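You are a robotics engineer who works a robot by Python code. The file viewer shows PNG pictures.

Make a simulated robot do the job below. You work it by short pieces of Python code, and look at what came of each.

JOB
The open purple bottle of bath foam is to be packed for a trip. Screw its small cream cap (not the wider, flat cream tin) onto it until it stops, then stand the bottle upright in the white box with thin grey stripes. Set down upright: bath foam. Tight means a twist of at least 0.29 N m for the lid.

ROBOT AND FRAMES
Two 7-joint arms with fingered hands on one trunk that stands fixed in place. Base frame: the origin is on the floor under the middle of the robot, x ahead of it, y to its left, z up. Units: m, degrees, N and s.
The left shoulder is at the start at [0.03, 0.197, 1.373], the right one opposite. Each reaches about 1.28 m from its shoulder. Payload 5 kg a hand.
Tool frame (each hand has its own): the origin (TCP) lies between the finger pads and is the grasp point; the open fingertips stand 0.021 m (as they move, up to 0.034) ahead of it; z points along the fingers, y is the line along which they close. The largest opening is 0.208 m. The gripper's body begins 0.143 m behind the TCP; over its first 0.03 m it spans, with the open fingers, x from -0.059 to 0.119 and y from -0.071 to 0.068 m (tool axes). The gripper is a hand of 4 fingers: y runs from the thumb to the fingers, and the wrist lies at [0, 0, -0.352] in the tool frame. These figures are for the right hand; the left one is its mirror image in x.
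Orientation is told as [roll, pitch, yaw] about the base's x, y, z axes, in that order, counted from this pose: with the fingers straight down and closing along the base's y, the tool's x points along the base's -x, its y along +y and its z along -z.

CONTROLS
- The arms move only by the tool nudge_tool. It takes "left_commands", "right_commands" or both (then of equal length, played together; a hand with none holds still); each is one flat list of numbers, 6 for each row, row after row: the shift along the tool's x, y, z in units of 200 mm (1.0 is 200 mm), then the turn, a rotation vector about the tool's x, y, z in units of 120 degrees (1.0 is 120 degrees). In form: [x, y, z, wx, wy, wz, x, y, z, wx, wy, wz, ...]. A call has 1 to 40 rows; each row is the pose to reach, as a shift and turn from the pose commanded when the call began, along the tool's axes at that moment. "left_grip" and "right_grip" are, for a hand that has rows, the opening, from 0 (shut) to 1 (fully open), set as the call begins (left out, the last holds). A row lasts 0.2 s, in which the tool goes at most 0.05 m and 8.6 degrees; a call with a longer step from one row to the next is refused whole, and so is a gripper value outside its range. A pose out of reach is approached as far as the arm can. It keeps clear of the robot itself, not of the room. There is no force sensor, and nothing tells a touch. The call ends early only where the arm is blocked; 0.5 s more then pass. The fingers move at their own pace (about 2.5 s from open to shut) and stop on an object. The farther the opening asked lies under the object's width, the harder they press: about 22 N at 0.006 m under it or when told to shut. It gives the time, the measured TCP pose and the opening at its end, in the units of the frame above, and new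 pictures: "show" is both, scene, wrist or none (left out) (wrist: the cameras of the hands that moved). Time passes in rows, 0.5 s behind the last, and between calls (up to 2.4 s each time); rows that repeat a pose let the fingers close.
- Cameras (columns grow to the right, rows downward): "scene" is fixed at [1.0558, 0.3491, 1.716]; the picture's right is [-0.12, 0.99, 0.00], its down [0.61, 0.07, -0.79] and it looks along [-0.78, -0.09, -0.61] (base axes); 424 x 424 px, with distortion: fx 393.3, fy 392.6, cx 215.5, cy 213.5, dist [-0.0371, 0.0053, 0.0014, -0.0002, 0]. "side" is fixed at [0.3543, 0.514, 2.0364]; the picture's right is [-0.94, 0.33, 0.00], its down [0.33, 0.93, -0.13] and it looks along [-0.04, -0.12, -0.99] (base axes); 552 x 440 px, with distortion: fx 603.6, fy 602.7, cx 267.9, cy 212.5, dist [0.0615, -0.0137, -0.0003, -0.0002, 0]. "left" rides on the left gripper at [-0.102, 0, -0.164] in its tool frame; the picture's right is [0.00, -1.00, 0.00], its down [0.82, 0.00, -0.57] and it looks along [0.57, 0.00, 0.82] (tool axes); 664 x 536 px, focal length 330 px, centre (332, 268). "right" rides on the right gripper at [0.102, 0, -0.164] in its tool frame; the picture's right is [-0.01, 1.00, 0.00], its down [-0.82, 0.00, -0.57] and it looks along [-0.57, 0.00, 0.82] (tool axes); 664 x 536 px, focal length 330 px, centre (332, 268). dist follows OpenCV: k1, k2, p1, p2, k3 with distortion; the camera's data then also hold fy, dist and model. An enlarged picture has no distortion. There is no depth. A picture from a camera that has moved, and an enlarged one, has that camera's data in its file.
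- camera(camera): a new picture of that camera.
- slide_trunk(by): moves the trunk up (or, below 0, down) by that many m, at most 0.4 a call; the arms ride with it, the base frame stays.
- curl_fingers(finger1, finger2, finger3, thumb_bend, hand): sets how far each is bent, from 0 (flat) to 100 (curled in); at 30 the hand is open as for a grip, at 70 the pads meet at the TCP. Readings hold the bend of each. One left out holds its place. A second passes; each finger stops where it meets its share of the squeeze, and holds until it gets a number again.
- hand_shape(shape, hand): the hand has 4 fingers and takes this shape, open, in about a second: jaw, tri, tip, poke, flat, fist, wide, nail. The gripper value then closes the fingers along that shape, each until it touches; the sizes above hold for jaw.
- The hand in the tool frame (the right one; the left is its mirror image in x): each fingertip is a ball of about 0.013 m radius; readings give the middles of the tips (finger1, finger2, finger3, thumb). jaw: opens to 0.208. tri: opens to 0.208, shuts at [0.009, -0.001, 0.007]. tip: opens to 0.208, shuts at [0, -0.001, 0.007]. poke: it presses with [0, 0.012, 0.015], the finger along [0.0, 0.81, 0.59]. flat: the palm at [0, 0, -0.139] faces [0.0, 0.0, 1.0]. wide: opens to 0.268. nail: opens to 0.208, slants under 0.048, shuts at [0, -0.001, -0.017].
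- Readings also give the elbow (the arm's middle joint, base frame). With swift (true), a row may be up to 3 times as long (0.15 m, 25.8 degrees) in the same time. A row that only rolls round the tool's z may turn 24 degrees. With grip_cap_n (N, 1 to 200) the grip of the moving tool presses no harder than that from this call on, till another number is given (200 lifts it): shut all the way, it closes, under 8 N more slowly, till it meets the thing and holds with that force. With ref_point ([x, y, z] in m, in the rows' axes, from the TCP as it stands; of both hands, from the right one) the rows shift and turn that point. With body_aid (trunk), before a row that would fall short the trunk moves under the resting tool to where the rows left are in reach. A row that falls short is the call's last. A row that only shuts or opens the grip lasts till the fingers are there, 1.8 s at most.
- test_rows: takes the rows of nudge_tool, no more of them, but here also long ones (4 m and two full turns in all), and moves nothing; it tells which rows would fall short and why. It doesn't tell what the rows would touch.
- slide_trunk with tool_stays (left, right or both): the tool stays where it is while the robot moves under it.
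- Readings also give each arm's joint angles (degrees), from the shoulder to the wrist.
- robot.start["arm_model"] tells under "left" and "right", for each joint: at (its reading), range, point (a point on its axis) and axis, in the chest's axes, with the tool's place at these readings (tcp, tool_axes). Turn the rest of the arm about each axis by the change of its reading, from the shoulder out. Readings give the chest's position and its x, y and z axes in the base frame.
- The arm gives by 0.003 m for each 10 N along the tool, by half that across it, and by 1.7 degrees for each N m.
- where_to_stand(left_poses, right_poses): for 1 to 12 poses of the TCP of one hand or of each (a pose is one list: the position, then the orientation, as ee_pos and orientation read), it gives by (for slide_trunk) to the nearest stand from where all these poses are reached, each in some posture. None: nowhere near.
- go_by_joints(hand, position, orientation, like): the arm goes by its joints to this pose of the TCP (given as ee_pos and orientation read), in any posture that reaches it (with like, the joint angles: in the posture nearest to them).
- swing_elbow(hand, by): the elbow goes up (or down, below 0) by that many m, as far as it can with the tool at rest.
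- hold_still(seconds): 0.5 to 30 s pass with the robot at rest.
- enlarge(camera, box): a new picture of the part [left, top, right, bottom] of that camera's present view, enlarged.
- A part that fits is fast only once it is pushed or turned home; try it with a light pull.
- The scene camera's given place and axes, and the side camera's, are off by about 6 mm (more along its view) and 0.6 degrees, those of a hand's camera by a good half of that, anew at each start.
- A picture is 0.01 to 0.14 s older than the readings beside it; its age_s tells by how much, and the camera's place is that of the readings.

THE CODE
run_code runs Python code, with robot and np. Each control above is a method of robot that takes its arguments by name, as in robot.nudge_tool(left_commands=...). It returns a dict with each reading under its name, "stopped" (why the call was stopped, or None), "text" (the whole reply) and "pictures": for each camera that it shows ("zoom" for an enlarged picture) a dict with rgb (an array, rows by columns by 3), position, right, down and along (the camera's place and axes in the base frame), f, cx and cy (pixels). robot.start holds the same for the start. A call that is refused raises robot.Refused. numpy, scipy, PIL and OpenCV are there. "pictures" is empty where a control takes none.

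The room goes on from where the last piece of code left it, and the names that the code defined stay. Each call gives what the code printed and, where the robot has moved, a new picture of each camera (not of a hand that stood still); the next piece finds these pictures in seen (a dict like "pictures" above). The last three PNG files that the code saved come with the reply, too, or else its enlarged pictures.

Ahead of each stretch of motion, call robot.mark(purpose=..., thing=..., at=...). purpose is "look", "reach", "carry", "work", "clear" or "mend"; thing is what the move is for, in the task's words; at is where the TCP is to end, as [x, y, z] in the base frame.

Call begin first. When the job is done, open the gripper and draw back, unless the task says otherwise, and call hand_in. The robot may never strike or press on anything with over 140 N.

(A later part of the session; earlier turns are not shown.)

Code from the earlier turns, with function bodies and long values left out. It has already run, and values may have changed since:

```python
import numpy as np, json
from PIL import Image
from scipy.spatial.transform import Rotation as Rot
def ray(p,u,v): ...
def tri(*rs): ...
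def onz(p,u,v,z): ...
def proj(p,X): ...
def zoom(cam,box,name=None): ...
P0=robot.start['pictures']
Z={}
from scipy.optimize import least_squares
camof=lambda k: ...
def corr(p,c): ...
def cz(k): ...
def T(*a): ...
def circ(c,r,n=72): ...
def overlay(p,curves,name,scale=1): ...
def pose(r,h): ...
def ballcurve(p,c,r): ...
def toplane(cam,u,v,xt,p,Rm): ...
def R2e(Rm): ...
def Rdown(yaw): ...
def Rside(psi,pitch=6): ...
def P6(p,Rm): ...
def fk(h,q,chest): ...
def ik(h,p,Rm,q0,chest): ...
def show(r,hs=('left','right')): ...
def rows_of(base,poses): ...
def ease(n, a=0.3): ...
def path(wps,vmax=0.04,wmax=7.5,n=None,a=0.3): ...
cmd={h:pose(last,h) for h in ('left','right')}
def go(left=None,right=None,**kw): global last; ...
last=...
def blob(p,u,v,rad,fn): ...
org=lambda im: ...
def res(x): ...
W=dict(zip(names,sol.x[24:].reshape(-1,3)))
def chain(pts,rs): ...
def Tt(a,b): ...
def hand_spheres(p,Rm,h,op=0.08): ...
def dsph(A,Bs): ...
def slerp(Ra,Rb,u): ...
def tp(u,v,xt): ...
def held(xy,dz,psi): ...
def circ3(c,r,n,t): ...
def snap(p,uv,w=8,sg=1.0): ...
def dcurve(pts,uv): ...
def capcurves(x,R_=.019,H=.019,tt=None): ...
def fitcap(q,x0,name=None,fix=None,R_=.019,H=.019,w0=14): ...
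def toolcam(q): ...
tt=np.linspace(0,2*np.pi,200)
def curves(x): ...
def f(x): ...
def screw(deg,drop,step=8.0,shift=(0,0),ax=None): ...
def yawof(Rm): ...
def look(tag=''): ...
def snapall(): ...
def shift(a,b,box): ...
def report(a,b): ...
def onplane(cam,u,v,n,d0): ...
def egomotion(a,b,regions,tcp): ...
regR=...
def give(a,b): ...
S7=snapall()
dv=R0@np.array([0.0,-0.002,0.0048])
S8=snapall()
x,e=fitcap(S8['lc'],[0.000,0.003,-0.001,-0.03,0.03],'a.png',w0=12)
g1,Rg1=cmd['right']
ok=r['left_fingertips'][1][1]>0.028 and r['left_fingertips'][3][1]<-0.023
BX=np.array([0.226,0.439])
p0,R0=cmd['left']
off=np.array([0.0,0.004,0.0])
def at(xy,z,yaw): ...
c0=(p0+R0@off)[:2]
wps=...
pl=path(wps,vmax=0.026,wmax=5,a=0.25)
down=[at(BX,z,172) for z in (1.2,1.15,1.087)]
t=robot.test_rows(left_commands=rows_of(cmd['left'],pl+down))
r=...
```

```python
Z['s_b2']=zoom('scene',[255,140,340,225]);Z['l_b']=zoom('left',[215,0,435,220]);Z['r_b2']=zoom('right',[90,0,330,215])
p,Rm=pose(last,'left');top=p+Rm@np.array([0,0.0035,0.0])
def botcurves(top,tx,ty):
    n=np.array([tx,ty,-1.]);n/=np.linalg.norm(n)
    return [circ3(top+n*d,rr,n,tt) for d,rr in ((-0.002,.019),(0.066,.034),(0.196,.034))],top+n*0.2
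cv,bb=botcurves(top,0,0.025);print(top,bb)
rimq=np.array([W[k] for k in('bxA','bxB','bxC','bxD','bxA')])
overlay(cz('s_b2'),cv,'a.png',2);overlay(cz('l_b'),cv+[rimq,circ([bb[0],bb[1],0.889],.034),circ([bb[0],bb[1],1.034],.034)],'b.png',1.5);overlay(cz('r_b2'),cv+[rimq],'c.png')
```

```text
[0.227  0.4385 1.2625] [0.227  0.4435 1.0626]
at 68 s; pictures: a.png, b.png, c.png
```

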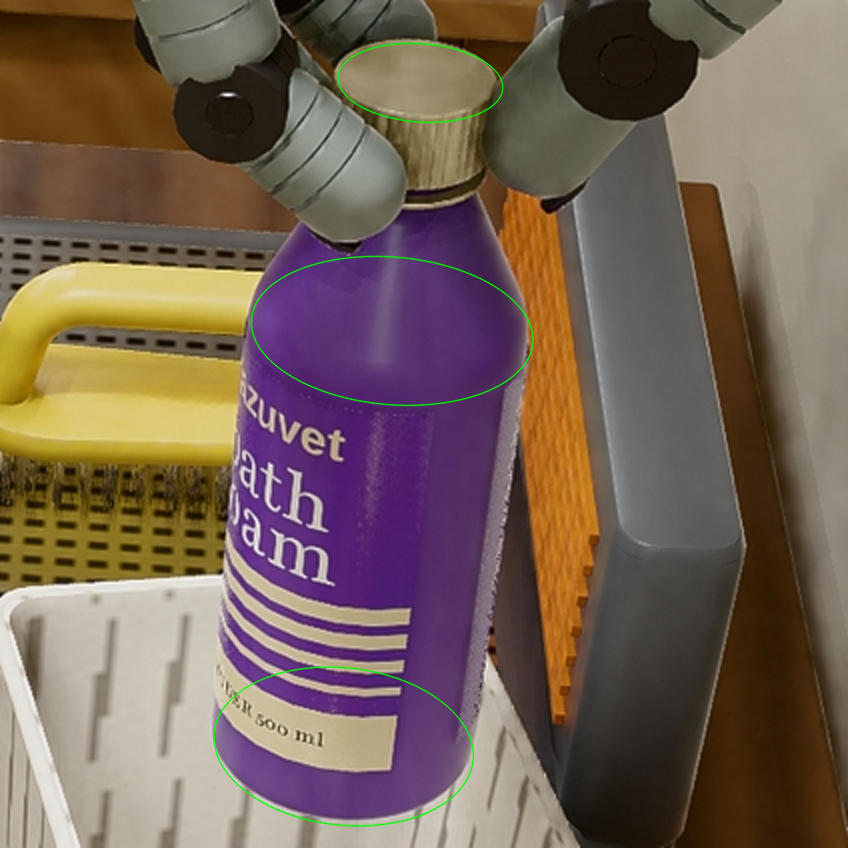

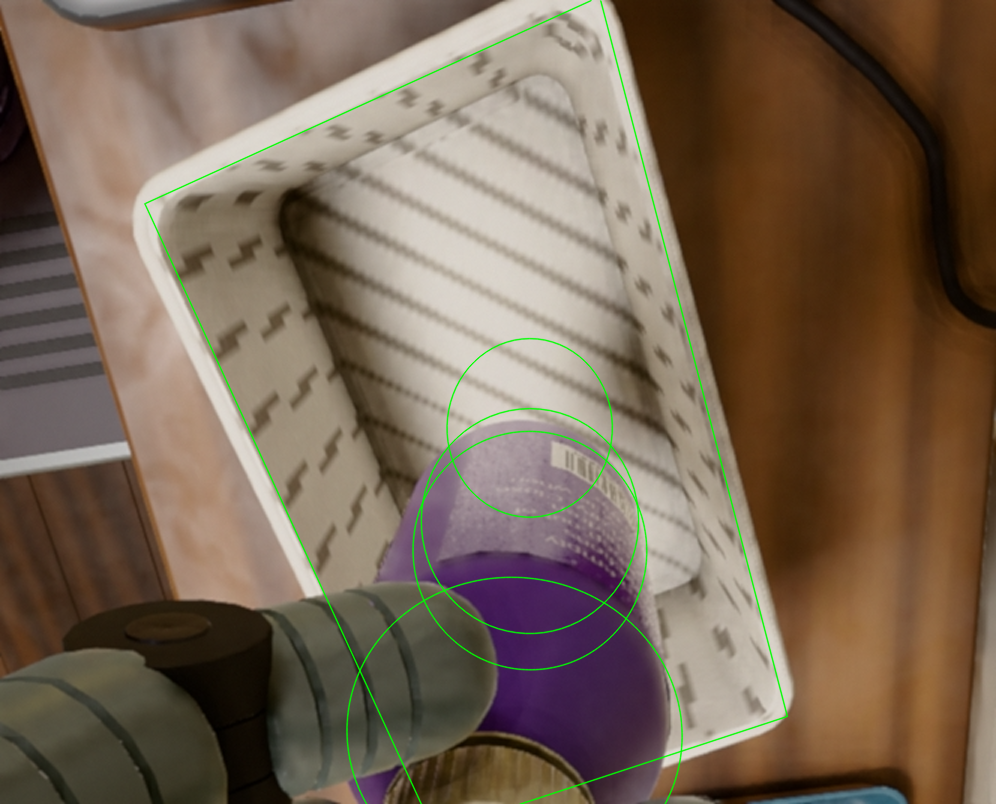

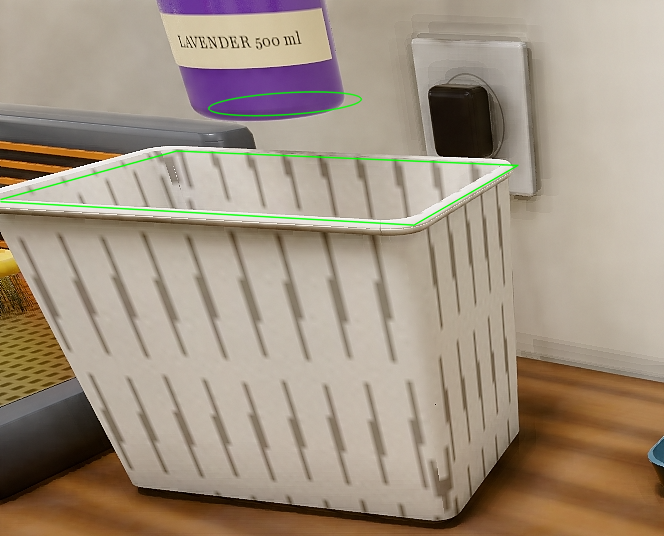

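```python
print(T(('l_box',277,358),('d_box',419,255),('l_b',557/1.5,78/1.5),('s_box',213,196)))
print(T(('l_box',427,331),('d_box',326,104),('l_b',285/1.5,200/1.5)))
print(T(('d_box',170,410),('l_b',697/1.5,575/1.5)))
def f(x):
    cv,bb=botcurves(top,x[0],x[1]);o=[]
    uv=proj(cz('r_b2'),cv[2]);o+=[uv[:,0].min()-191,uv[:,0].max()-344]
    uv=proj(cz('s_b2'),cv[2])*2+.5;o+=[(uv[:,0].min()-213)/2,(uv[:,0].max()-474)/2]
    return o
x=least_squares(f,[0,0.02]).x;print(x,np.degrees(x),f(x),botcurves(top,*x)[1])
Z['r_foot']=zoom('right',[200,160,290,215],'a.png')
```

```text
(array([0.1136, 0.4698, 0.8935]), [0.0004, 0.0015, 0.0011, 0.0008])
(array([0.1355, 0.3639, 0.8922]), [0.0002, 0.0007, 0.0005])
(array([0.292 , 0.509 , 0.8984]), [0.001, 0.001])
[-0.0537  0.0266] [-3.0751  1.5268] [np.float64(-0.1204491350501371), np.float64(0.1804866173879418), np.float64(0.9317953376233561), np.float64(-0.9013154064967637)] [0.2163 0.4439 1.0629]
at 68 s; pictures: a.png
```

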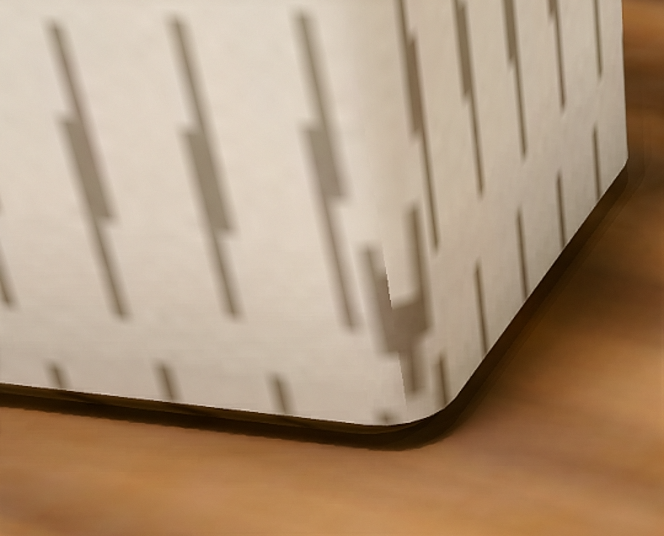

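```python
p0,R0=cmd['left']
n=np.array([-0.038,0.024,-1.]);n/=np.linalg.norm(n);ax_=np.cross(n,[0,0,-1.]);Q=Rot.from_rotvec(ax_).as_matrix()
R1=Q@R0
pt=p0+[-0.002,-0.0005,0]
pl=path([cmd['left'],(np.r_[pt[:2],1.19],R1),(np.r_[pt[:2],1.096],R1)],vmax=0.024,wmax=2,a=0.3)+[(np.r_[pt[:2],z],R1) for z in (1.093,1.0905)]
print(len(pl),R2e(R1))
r=go(left=pl);show(r,['left']);print(cmd['left'][0])
Z['l_h2']=zoom('left',[272,180,392,277],'a.png')
Z['l_in']=zoom('left',[215,40,455,234],'b.png')
Z['s_in']=zoom('scene',[235,180,345,290],'c.png')
```

```text
12 [  1.0582   2.3449 172.0217]
t 70.4 stopped None chest [0.001, 0.0013, 1.1707]
left [0.2231, 0.4422, 1.0894] [1.0, 2.2, 172.1] open 0.0246 q [15.3, -32.0, -14.0, 138.0, -25.6, 64.4, -116.8] elb [-0.1845, 0.3009, 1.5905]
   tips [[-0.0369, 0.0149, 0.0056], [0.0004, 0.033, 0.0091], [0.0368, 0.0152, 0.0053], [-0.0002, -0.0268, 0.0048]] [70.0, 62.0, 70.0, 65.0]
[0.2246 0.4425 1.0905]
at 70 s; pictures: scene, left, side, a.png, b.png, c.png
```

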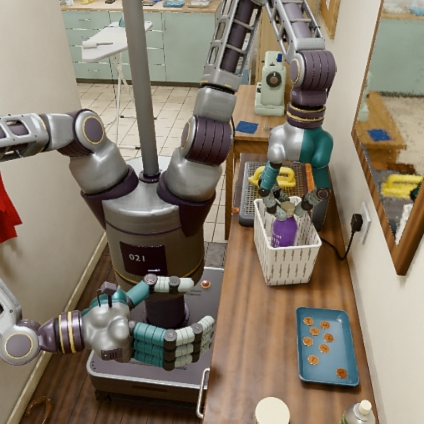

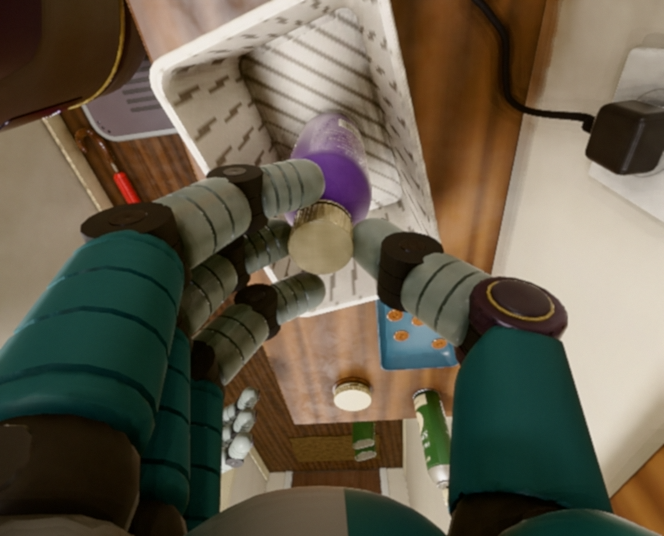

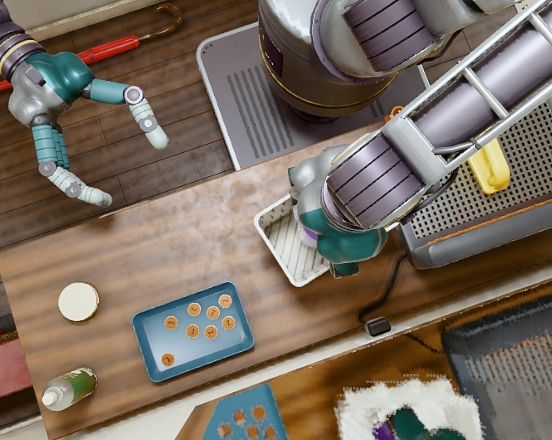

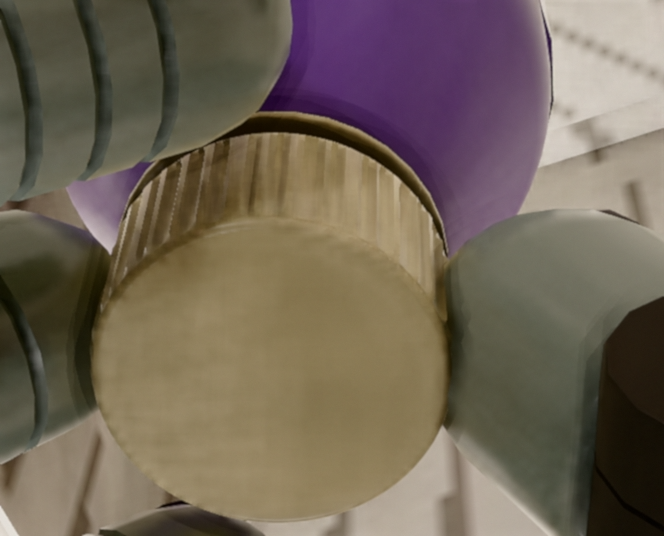

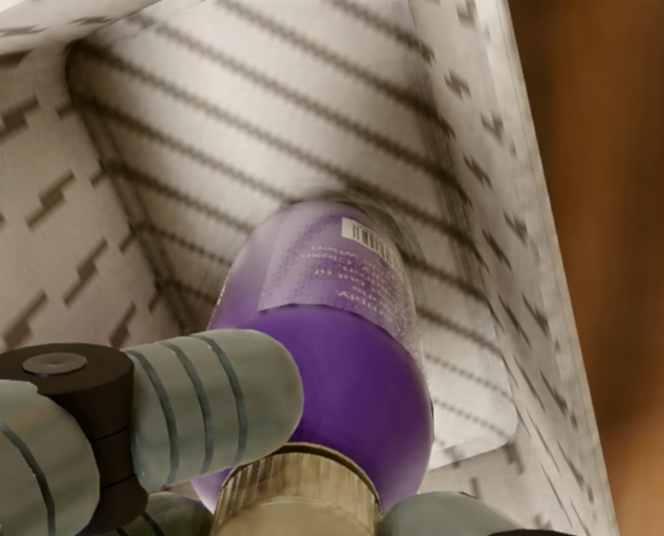

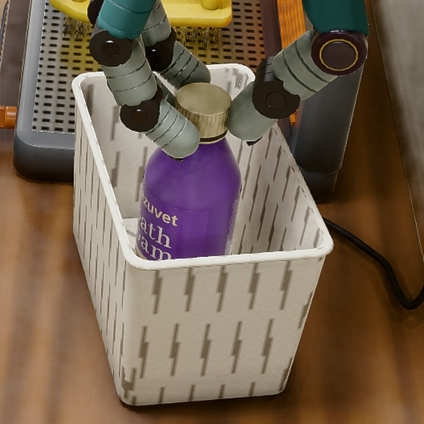

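```python
a=zoom('scene',[270,190,310,230])
p0,R0=cmd['left']
r=go(left=[(p0-[0,0,dz],R0) for dz in (0.0015,0.003)]);show(r,['left']);print(cmd['left'][0])
b=zoom('scene',[270,190,310,230])
print('bottle',shift(a,b,(90,280,280,400)),'cap',shift(a,b,(130,100,250,240)),'px per mm',a['f']*0.001*0.8/1.05)
Image.fromarray(np.concatenate([a['rgb'],b['rgb']],1)).save('a.png')
```

```text
t 70.9 stopped None chest [0.0009, 0.0011, 1.1708]
left [0.2255, 0.4414, 1.09] [1.0, 2.2, 172.1] open 0.0235 q [15.3, -31.9, -14.1, 138.1, -25.6, 64.1, -116.8] elb [-0.1788, 0.2999, 1.5916]
   tips [[-0.0365, 0.0136, 0.0052], [0.0004, 0.033, 0.0091], [0.0374, 0.0141, 0.0046], [-0.0008, -0.0259, 0.0061]] [70.0, 62.0, 70.0, 65.0]
[0.2246 0.4425 1.0875]
bottle (-1.14, 5.75, 0.97) cap (1.13, 5.13, 0.99) px per mm 3.1628190476190476
at 71 s; pictures: scene, side, a.png
```

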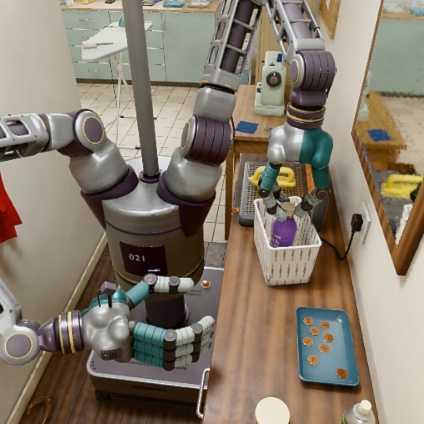

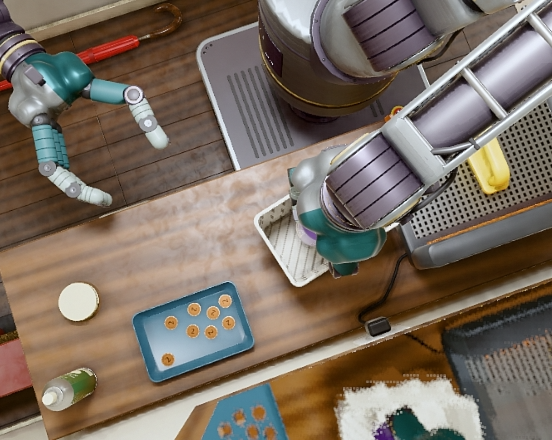

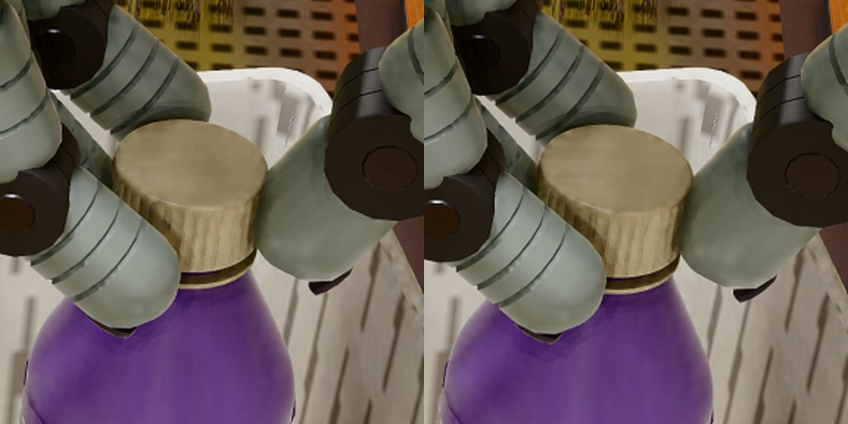

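```python
p0,R0=cmd['left'];endp=p0+[0.01,-0.01,0.17]
robot.mark(purpose='clear',thing='purple bottle of bath foam',at=[float(a) for a in endp])
pl=[(p0+[0,0,0.001],R0),(p0+[0,0,0.002],R0),(p0+[0,0,0.002],R0)]
pl+=path([pl[-1],(p0+[0,0,0.06],R0),(endp,Rdown(172))],vmax=0.03,a=0.35)
r=go(left=pl,left_grip=0.10/0.208);show(r)
Z['s_end']=zoom('scene',[235,180,345,290]);Z['l_end']=zoom('left',[215,0,435,220]);Z['r_end']=zoom('right',[90,0,330,215],'c.png')
ct=T(('s_end',204,100),('l_end',332,330));
Image.fromarray(Z['s_end']['rgb']).resize((848,848),Image.BICUBIC).save('a.png');Image.fromarray(Z['l_end']['rgb']).save('b.png')
```

```text
t 73.6 stopped None chest [0.001, 0.0012, 1.1704]
left [0.2332, 0.4319, 1.2578] [0.2, 0.1, 172.1] open 0.0998 q [14.6, -33.3, -2.2, 119.7, -20.2, 87.7, -114.7] elb [-0.1917, 0.2903, 1.5878]
   tips [[-0.0372, 0.0637, 0.0093], [0.0002, 0.0627, 0.009], [0.0369, 0.063, 0.0086], [0.0, -0.0658, 0.0055]] [51.0, 51.0, 51.0, 51.0]
right [0.508, 0.2323, 1.0005] [0.6, 84.1, -64.2] open 0.115 q [15.1, 60.3, 26.9, 101.9, 41.6, 60.7, -47.1] elb [0.4549, -0.3566, 1.3308]
   tips [[0.0363, 0.0698, 0.0087], [-0.0003, 0.0698, 0.0093], [-0.037, 0.0703, 0.0097], [-0.0003, -0.0721, 0.0051]] [48.0, 48.0, 48.0, 48.0]
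at 74 s; pictures: scene, left, side, c.png, a.png, b.png
```

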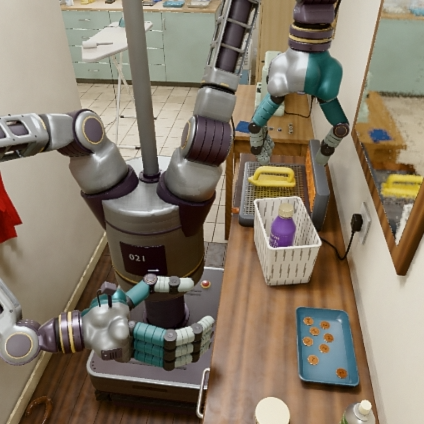

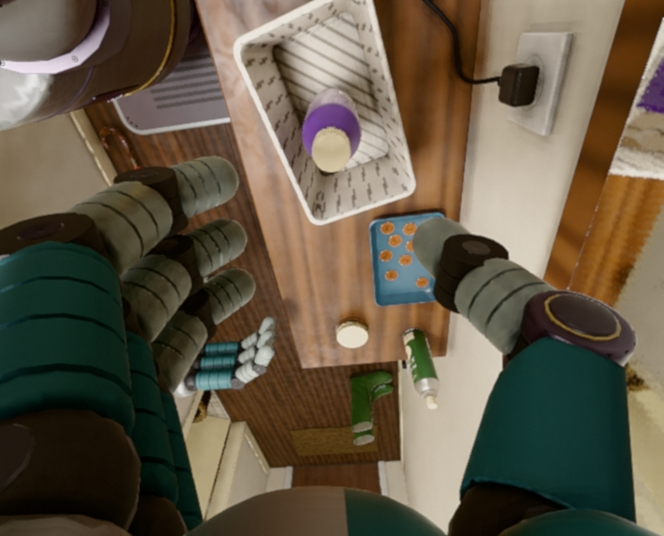

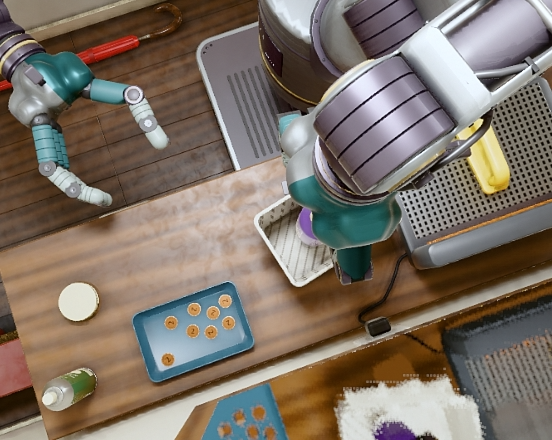

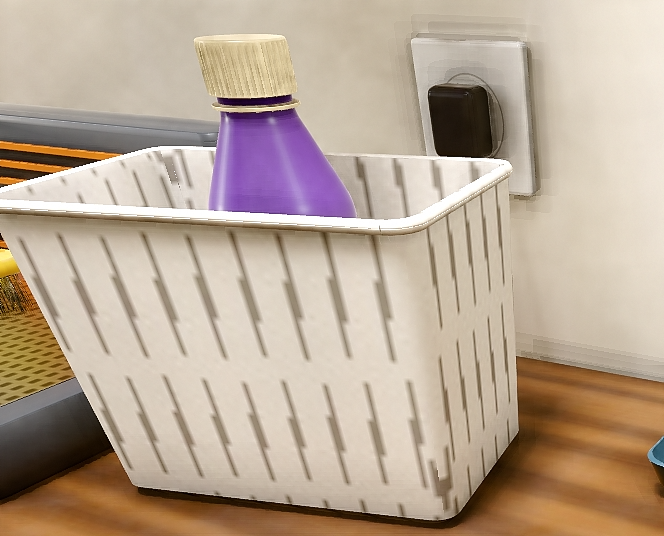

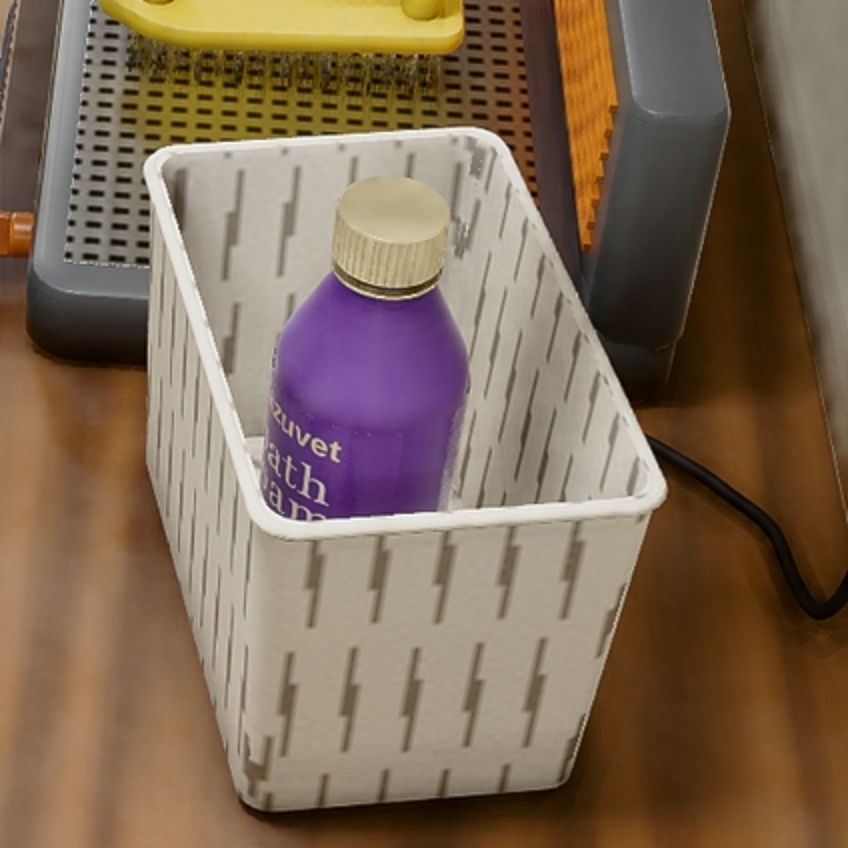

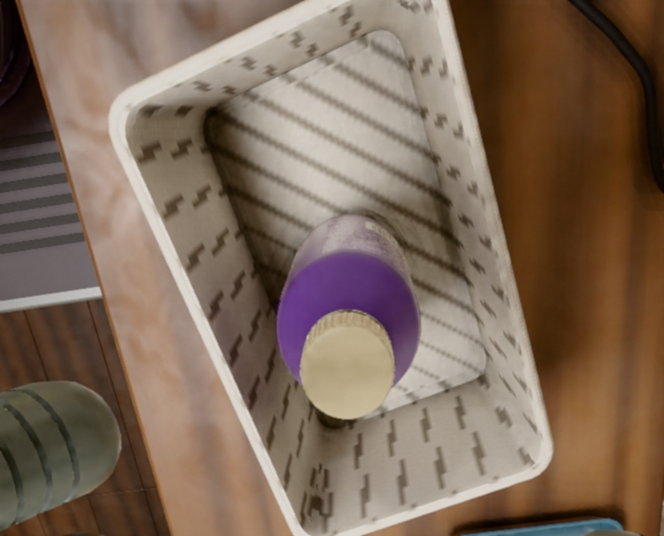

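```python
ct,e=T(('s_end',196,107),('l_end',348,373),('r_end',240,38));print('cap top',ct,e)
cv=[circ(ct,.019),circ(ct-[0,0,.068],.034),circ(ct-[0,0,.198],.034)]
overlay(cz('l_end'),cv,'a.png');overlay(cz('s_end'),cv,'b.png',2)
now=robot.camera(camera='scene')['pictures']['scene']
for n_,bx_ in (('box',(258,250,322,287)),('tray',(295,305,360,388)),('tin',(252,395,295,420)),('spray',(340,398,380,421)),('brush',(245,164,298,190))):
    try: print(n_,shift(P0['scene'],now,bx_))
    except Exception as ex: print(n_,ex)
```

```text
cap top [0.226  0.4302 1.0899] [0.0027, 0.0005, 0.0028]
box (0.1, 0.1, 0.99)
tray (-0.33, 0.01, 0.88)
tin (0.01, -0.0, 1.0)
spray (-0.0, 0.05, 1.0)
brush (-0.2, 0.03, 0.99)
at 74 s; pictures: a.png, b.png
```

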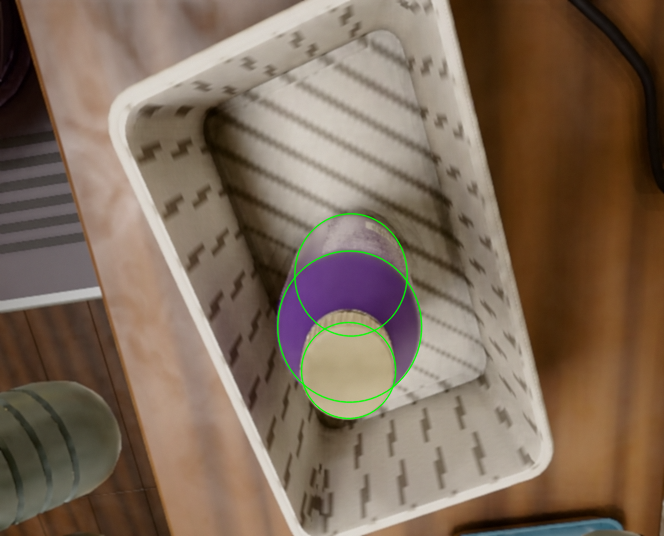

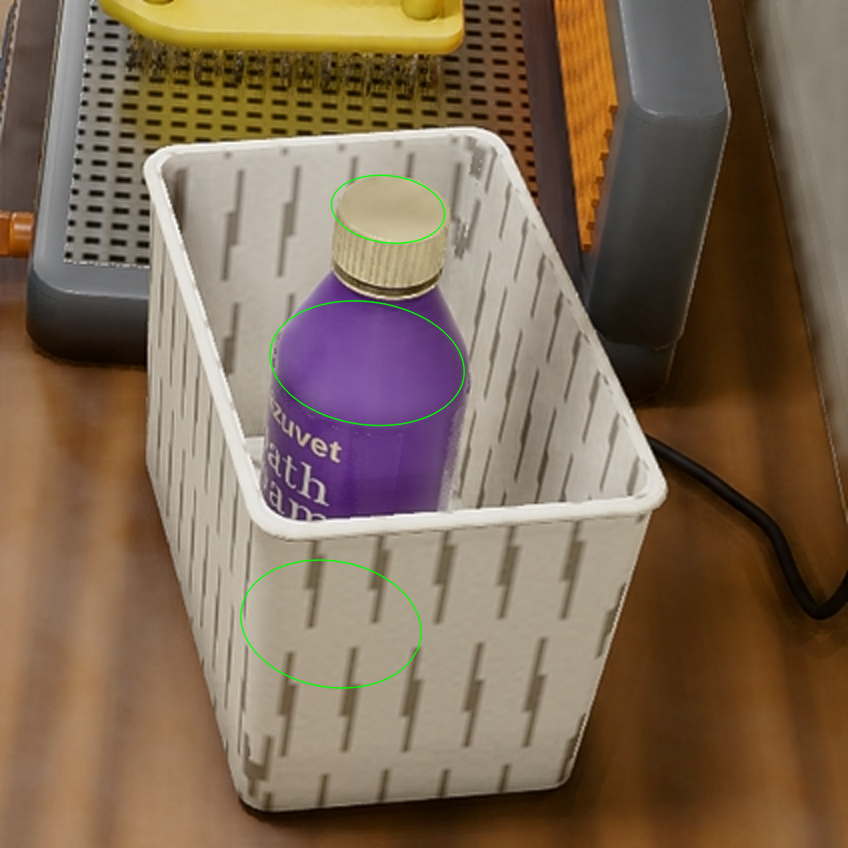

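Request:
hand_in()

```text
Handed in.
```

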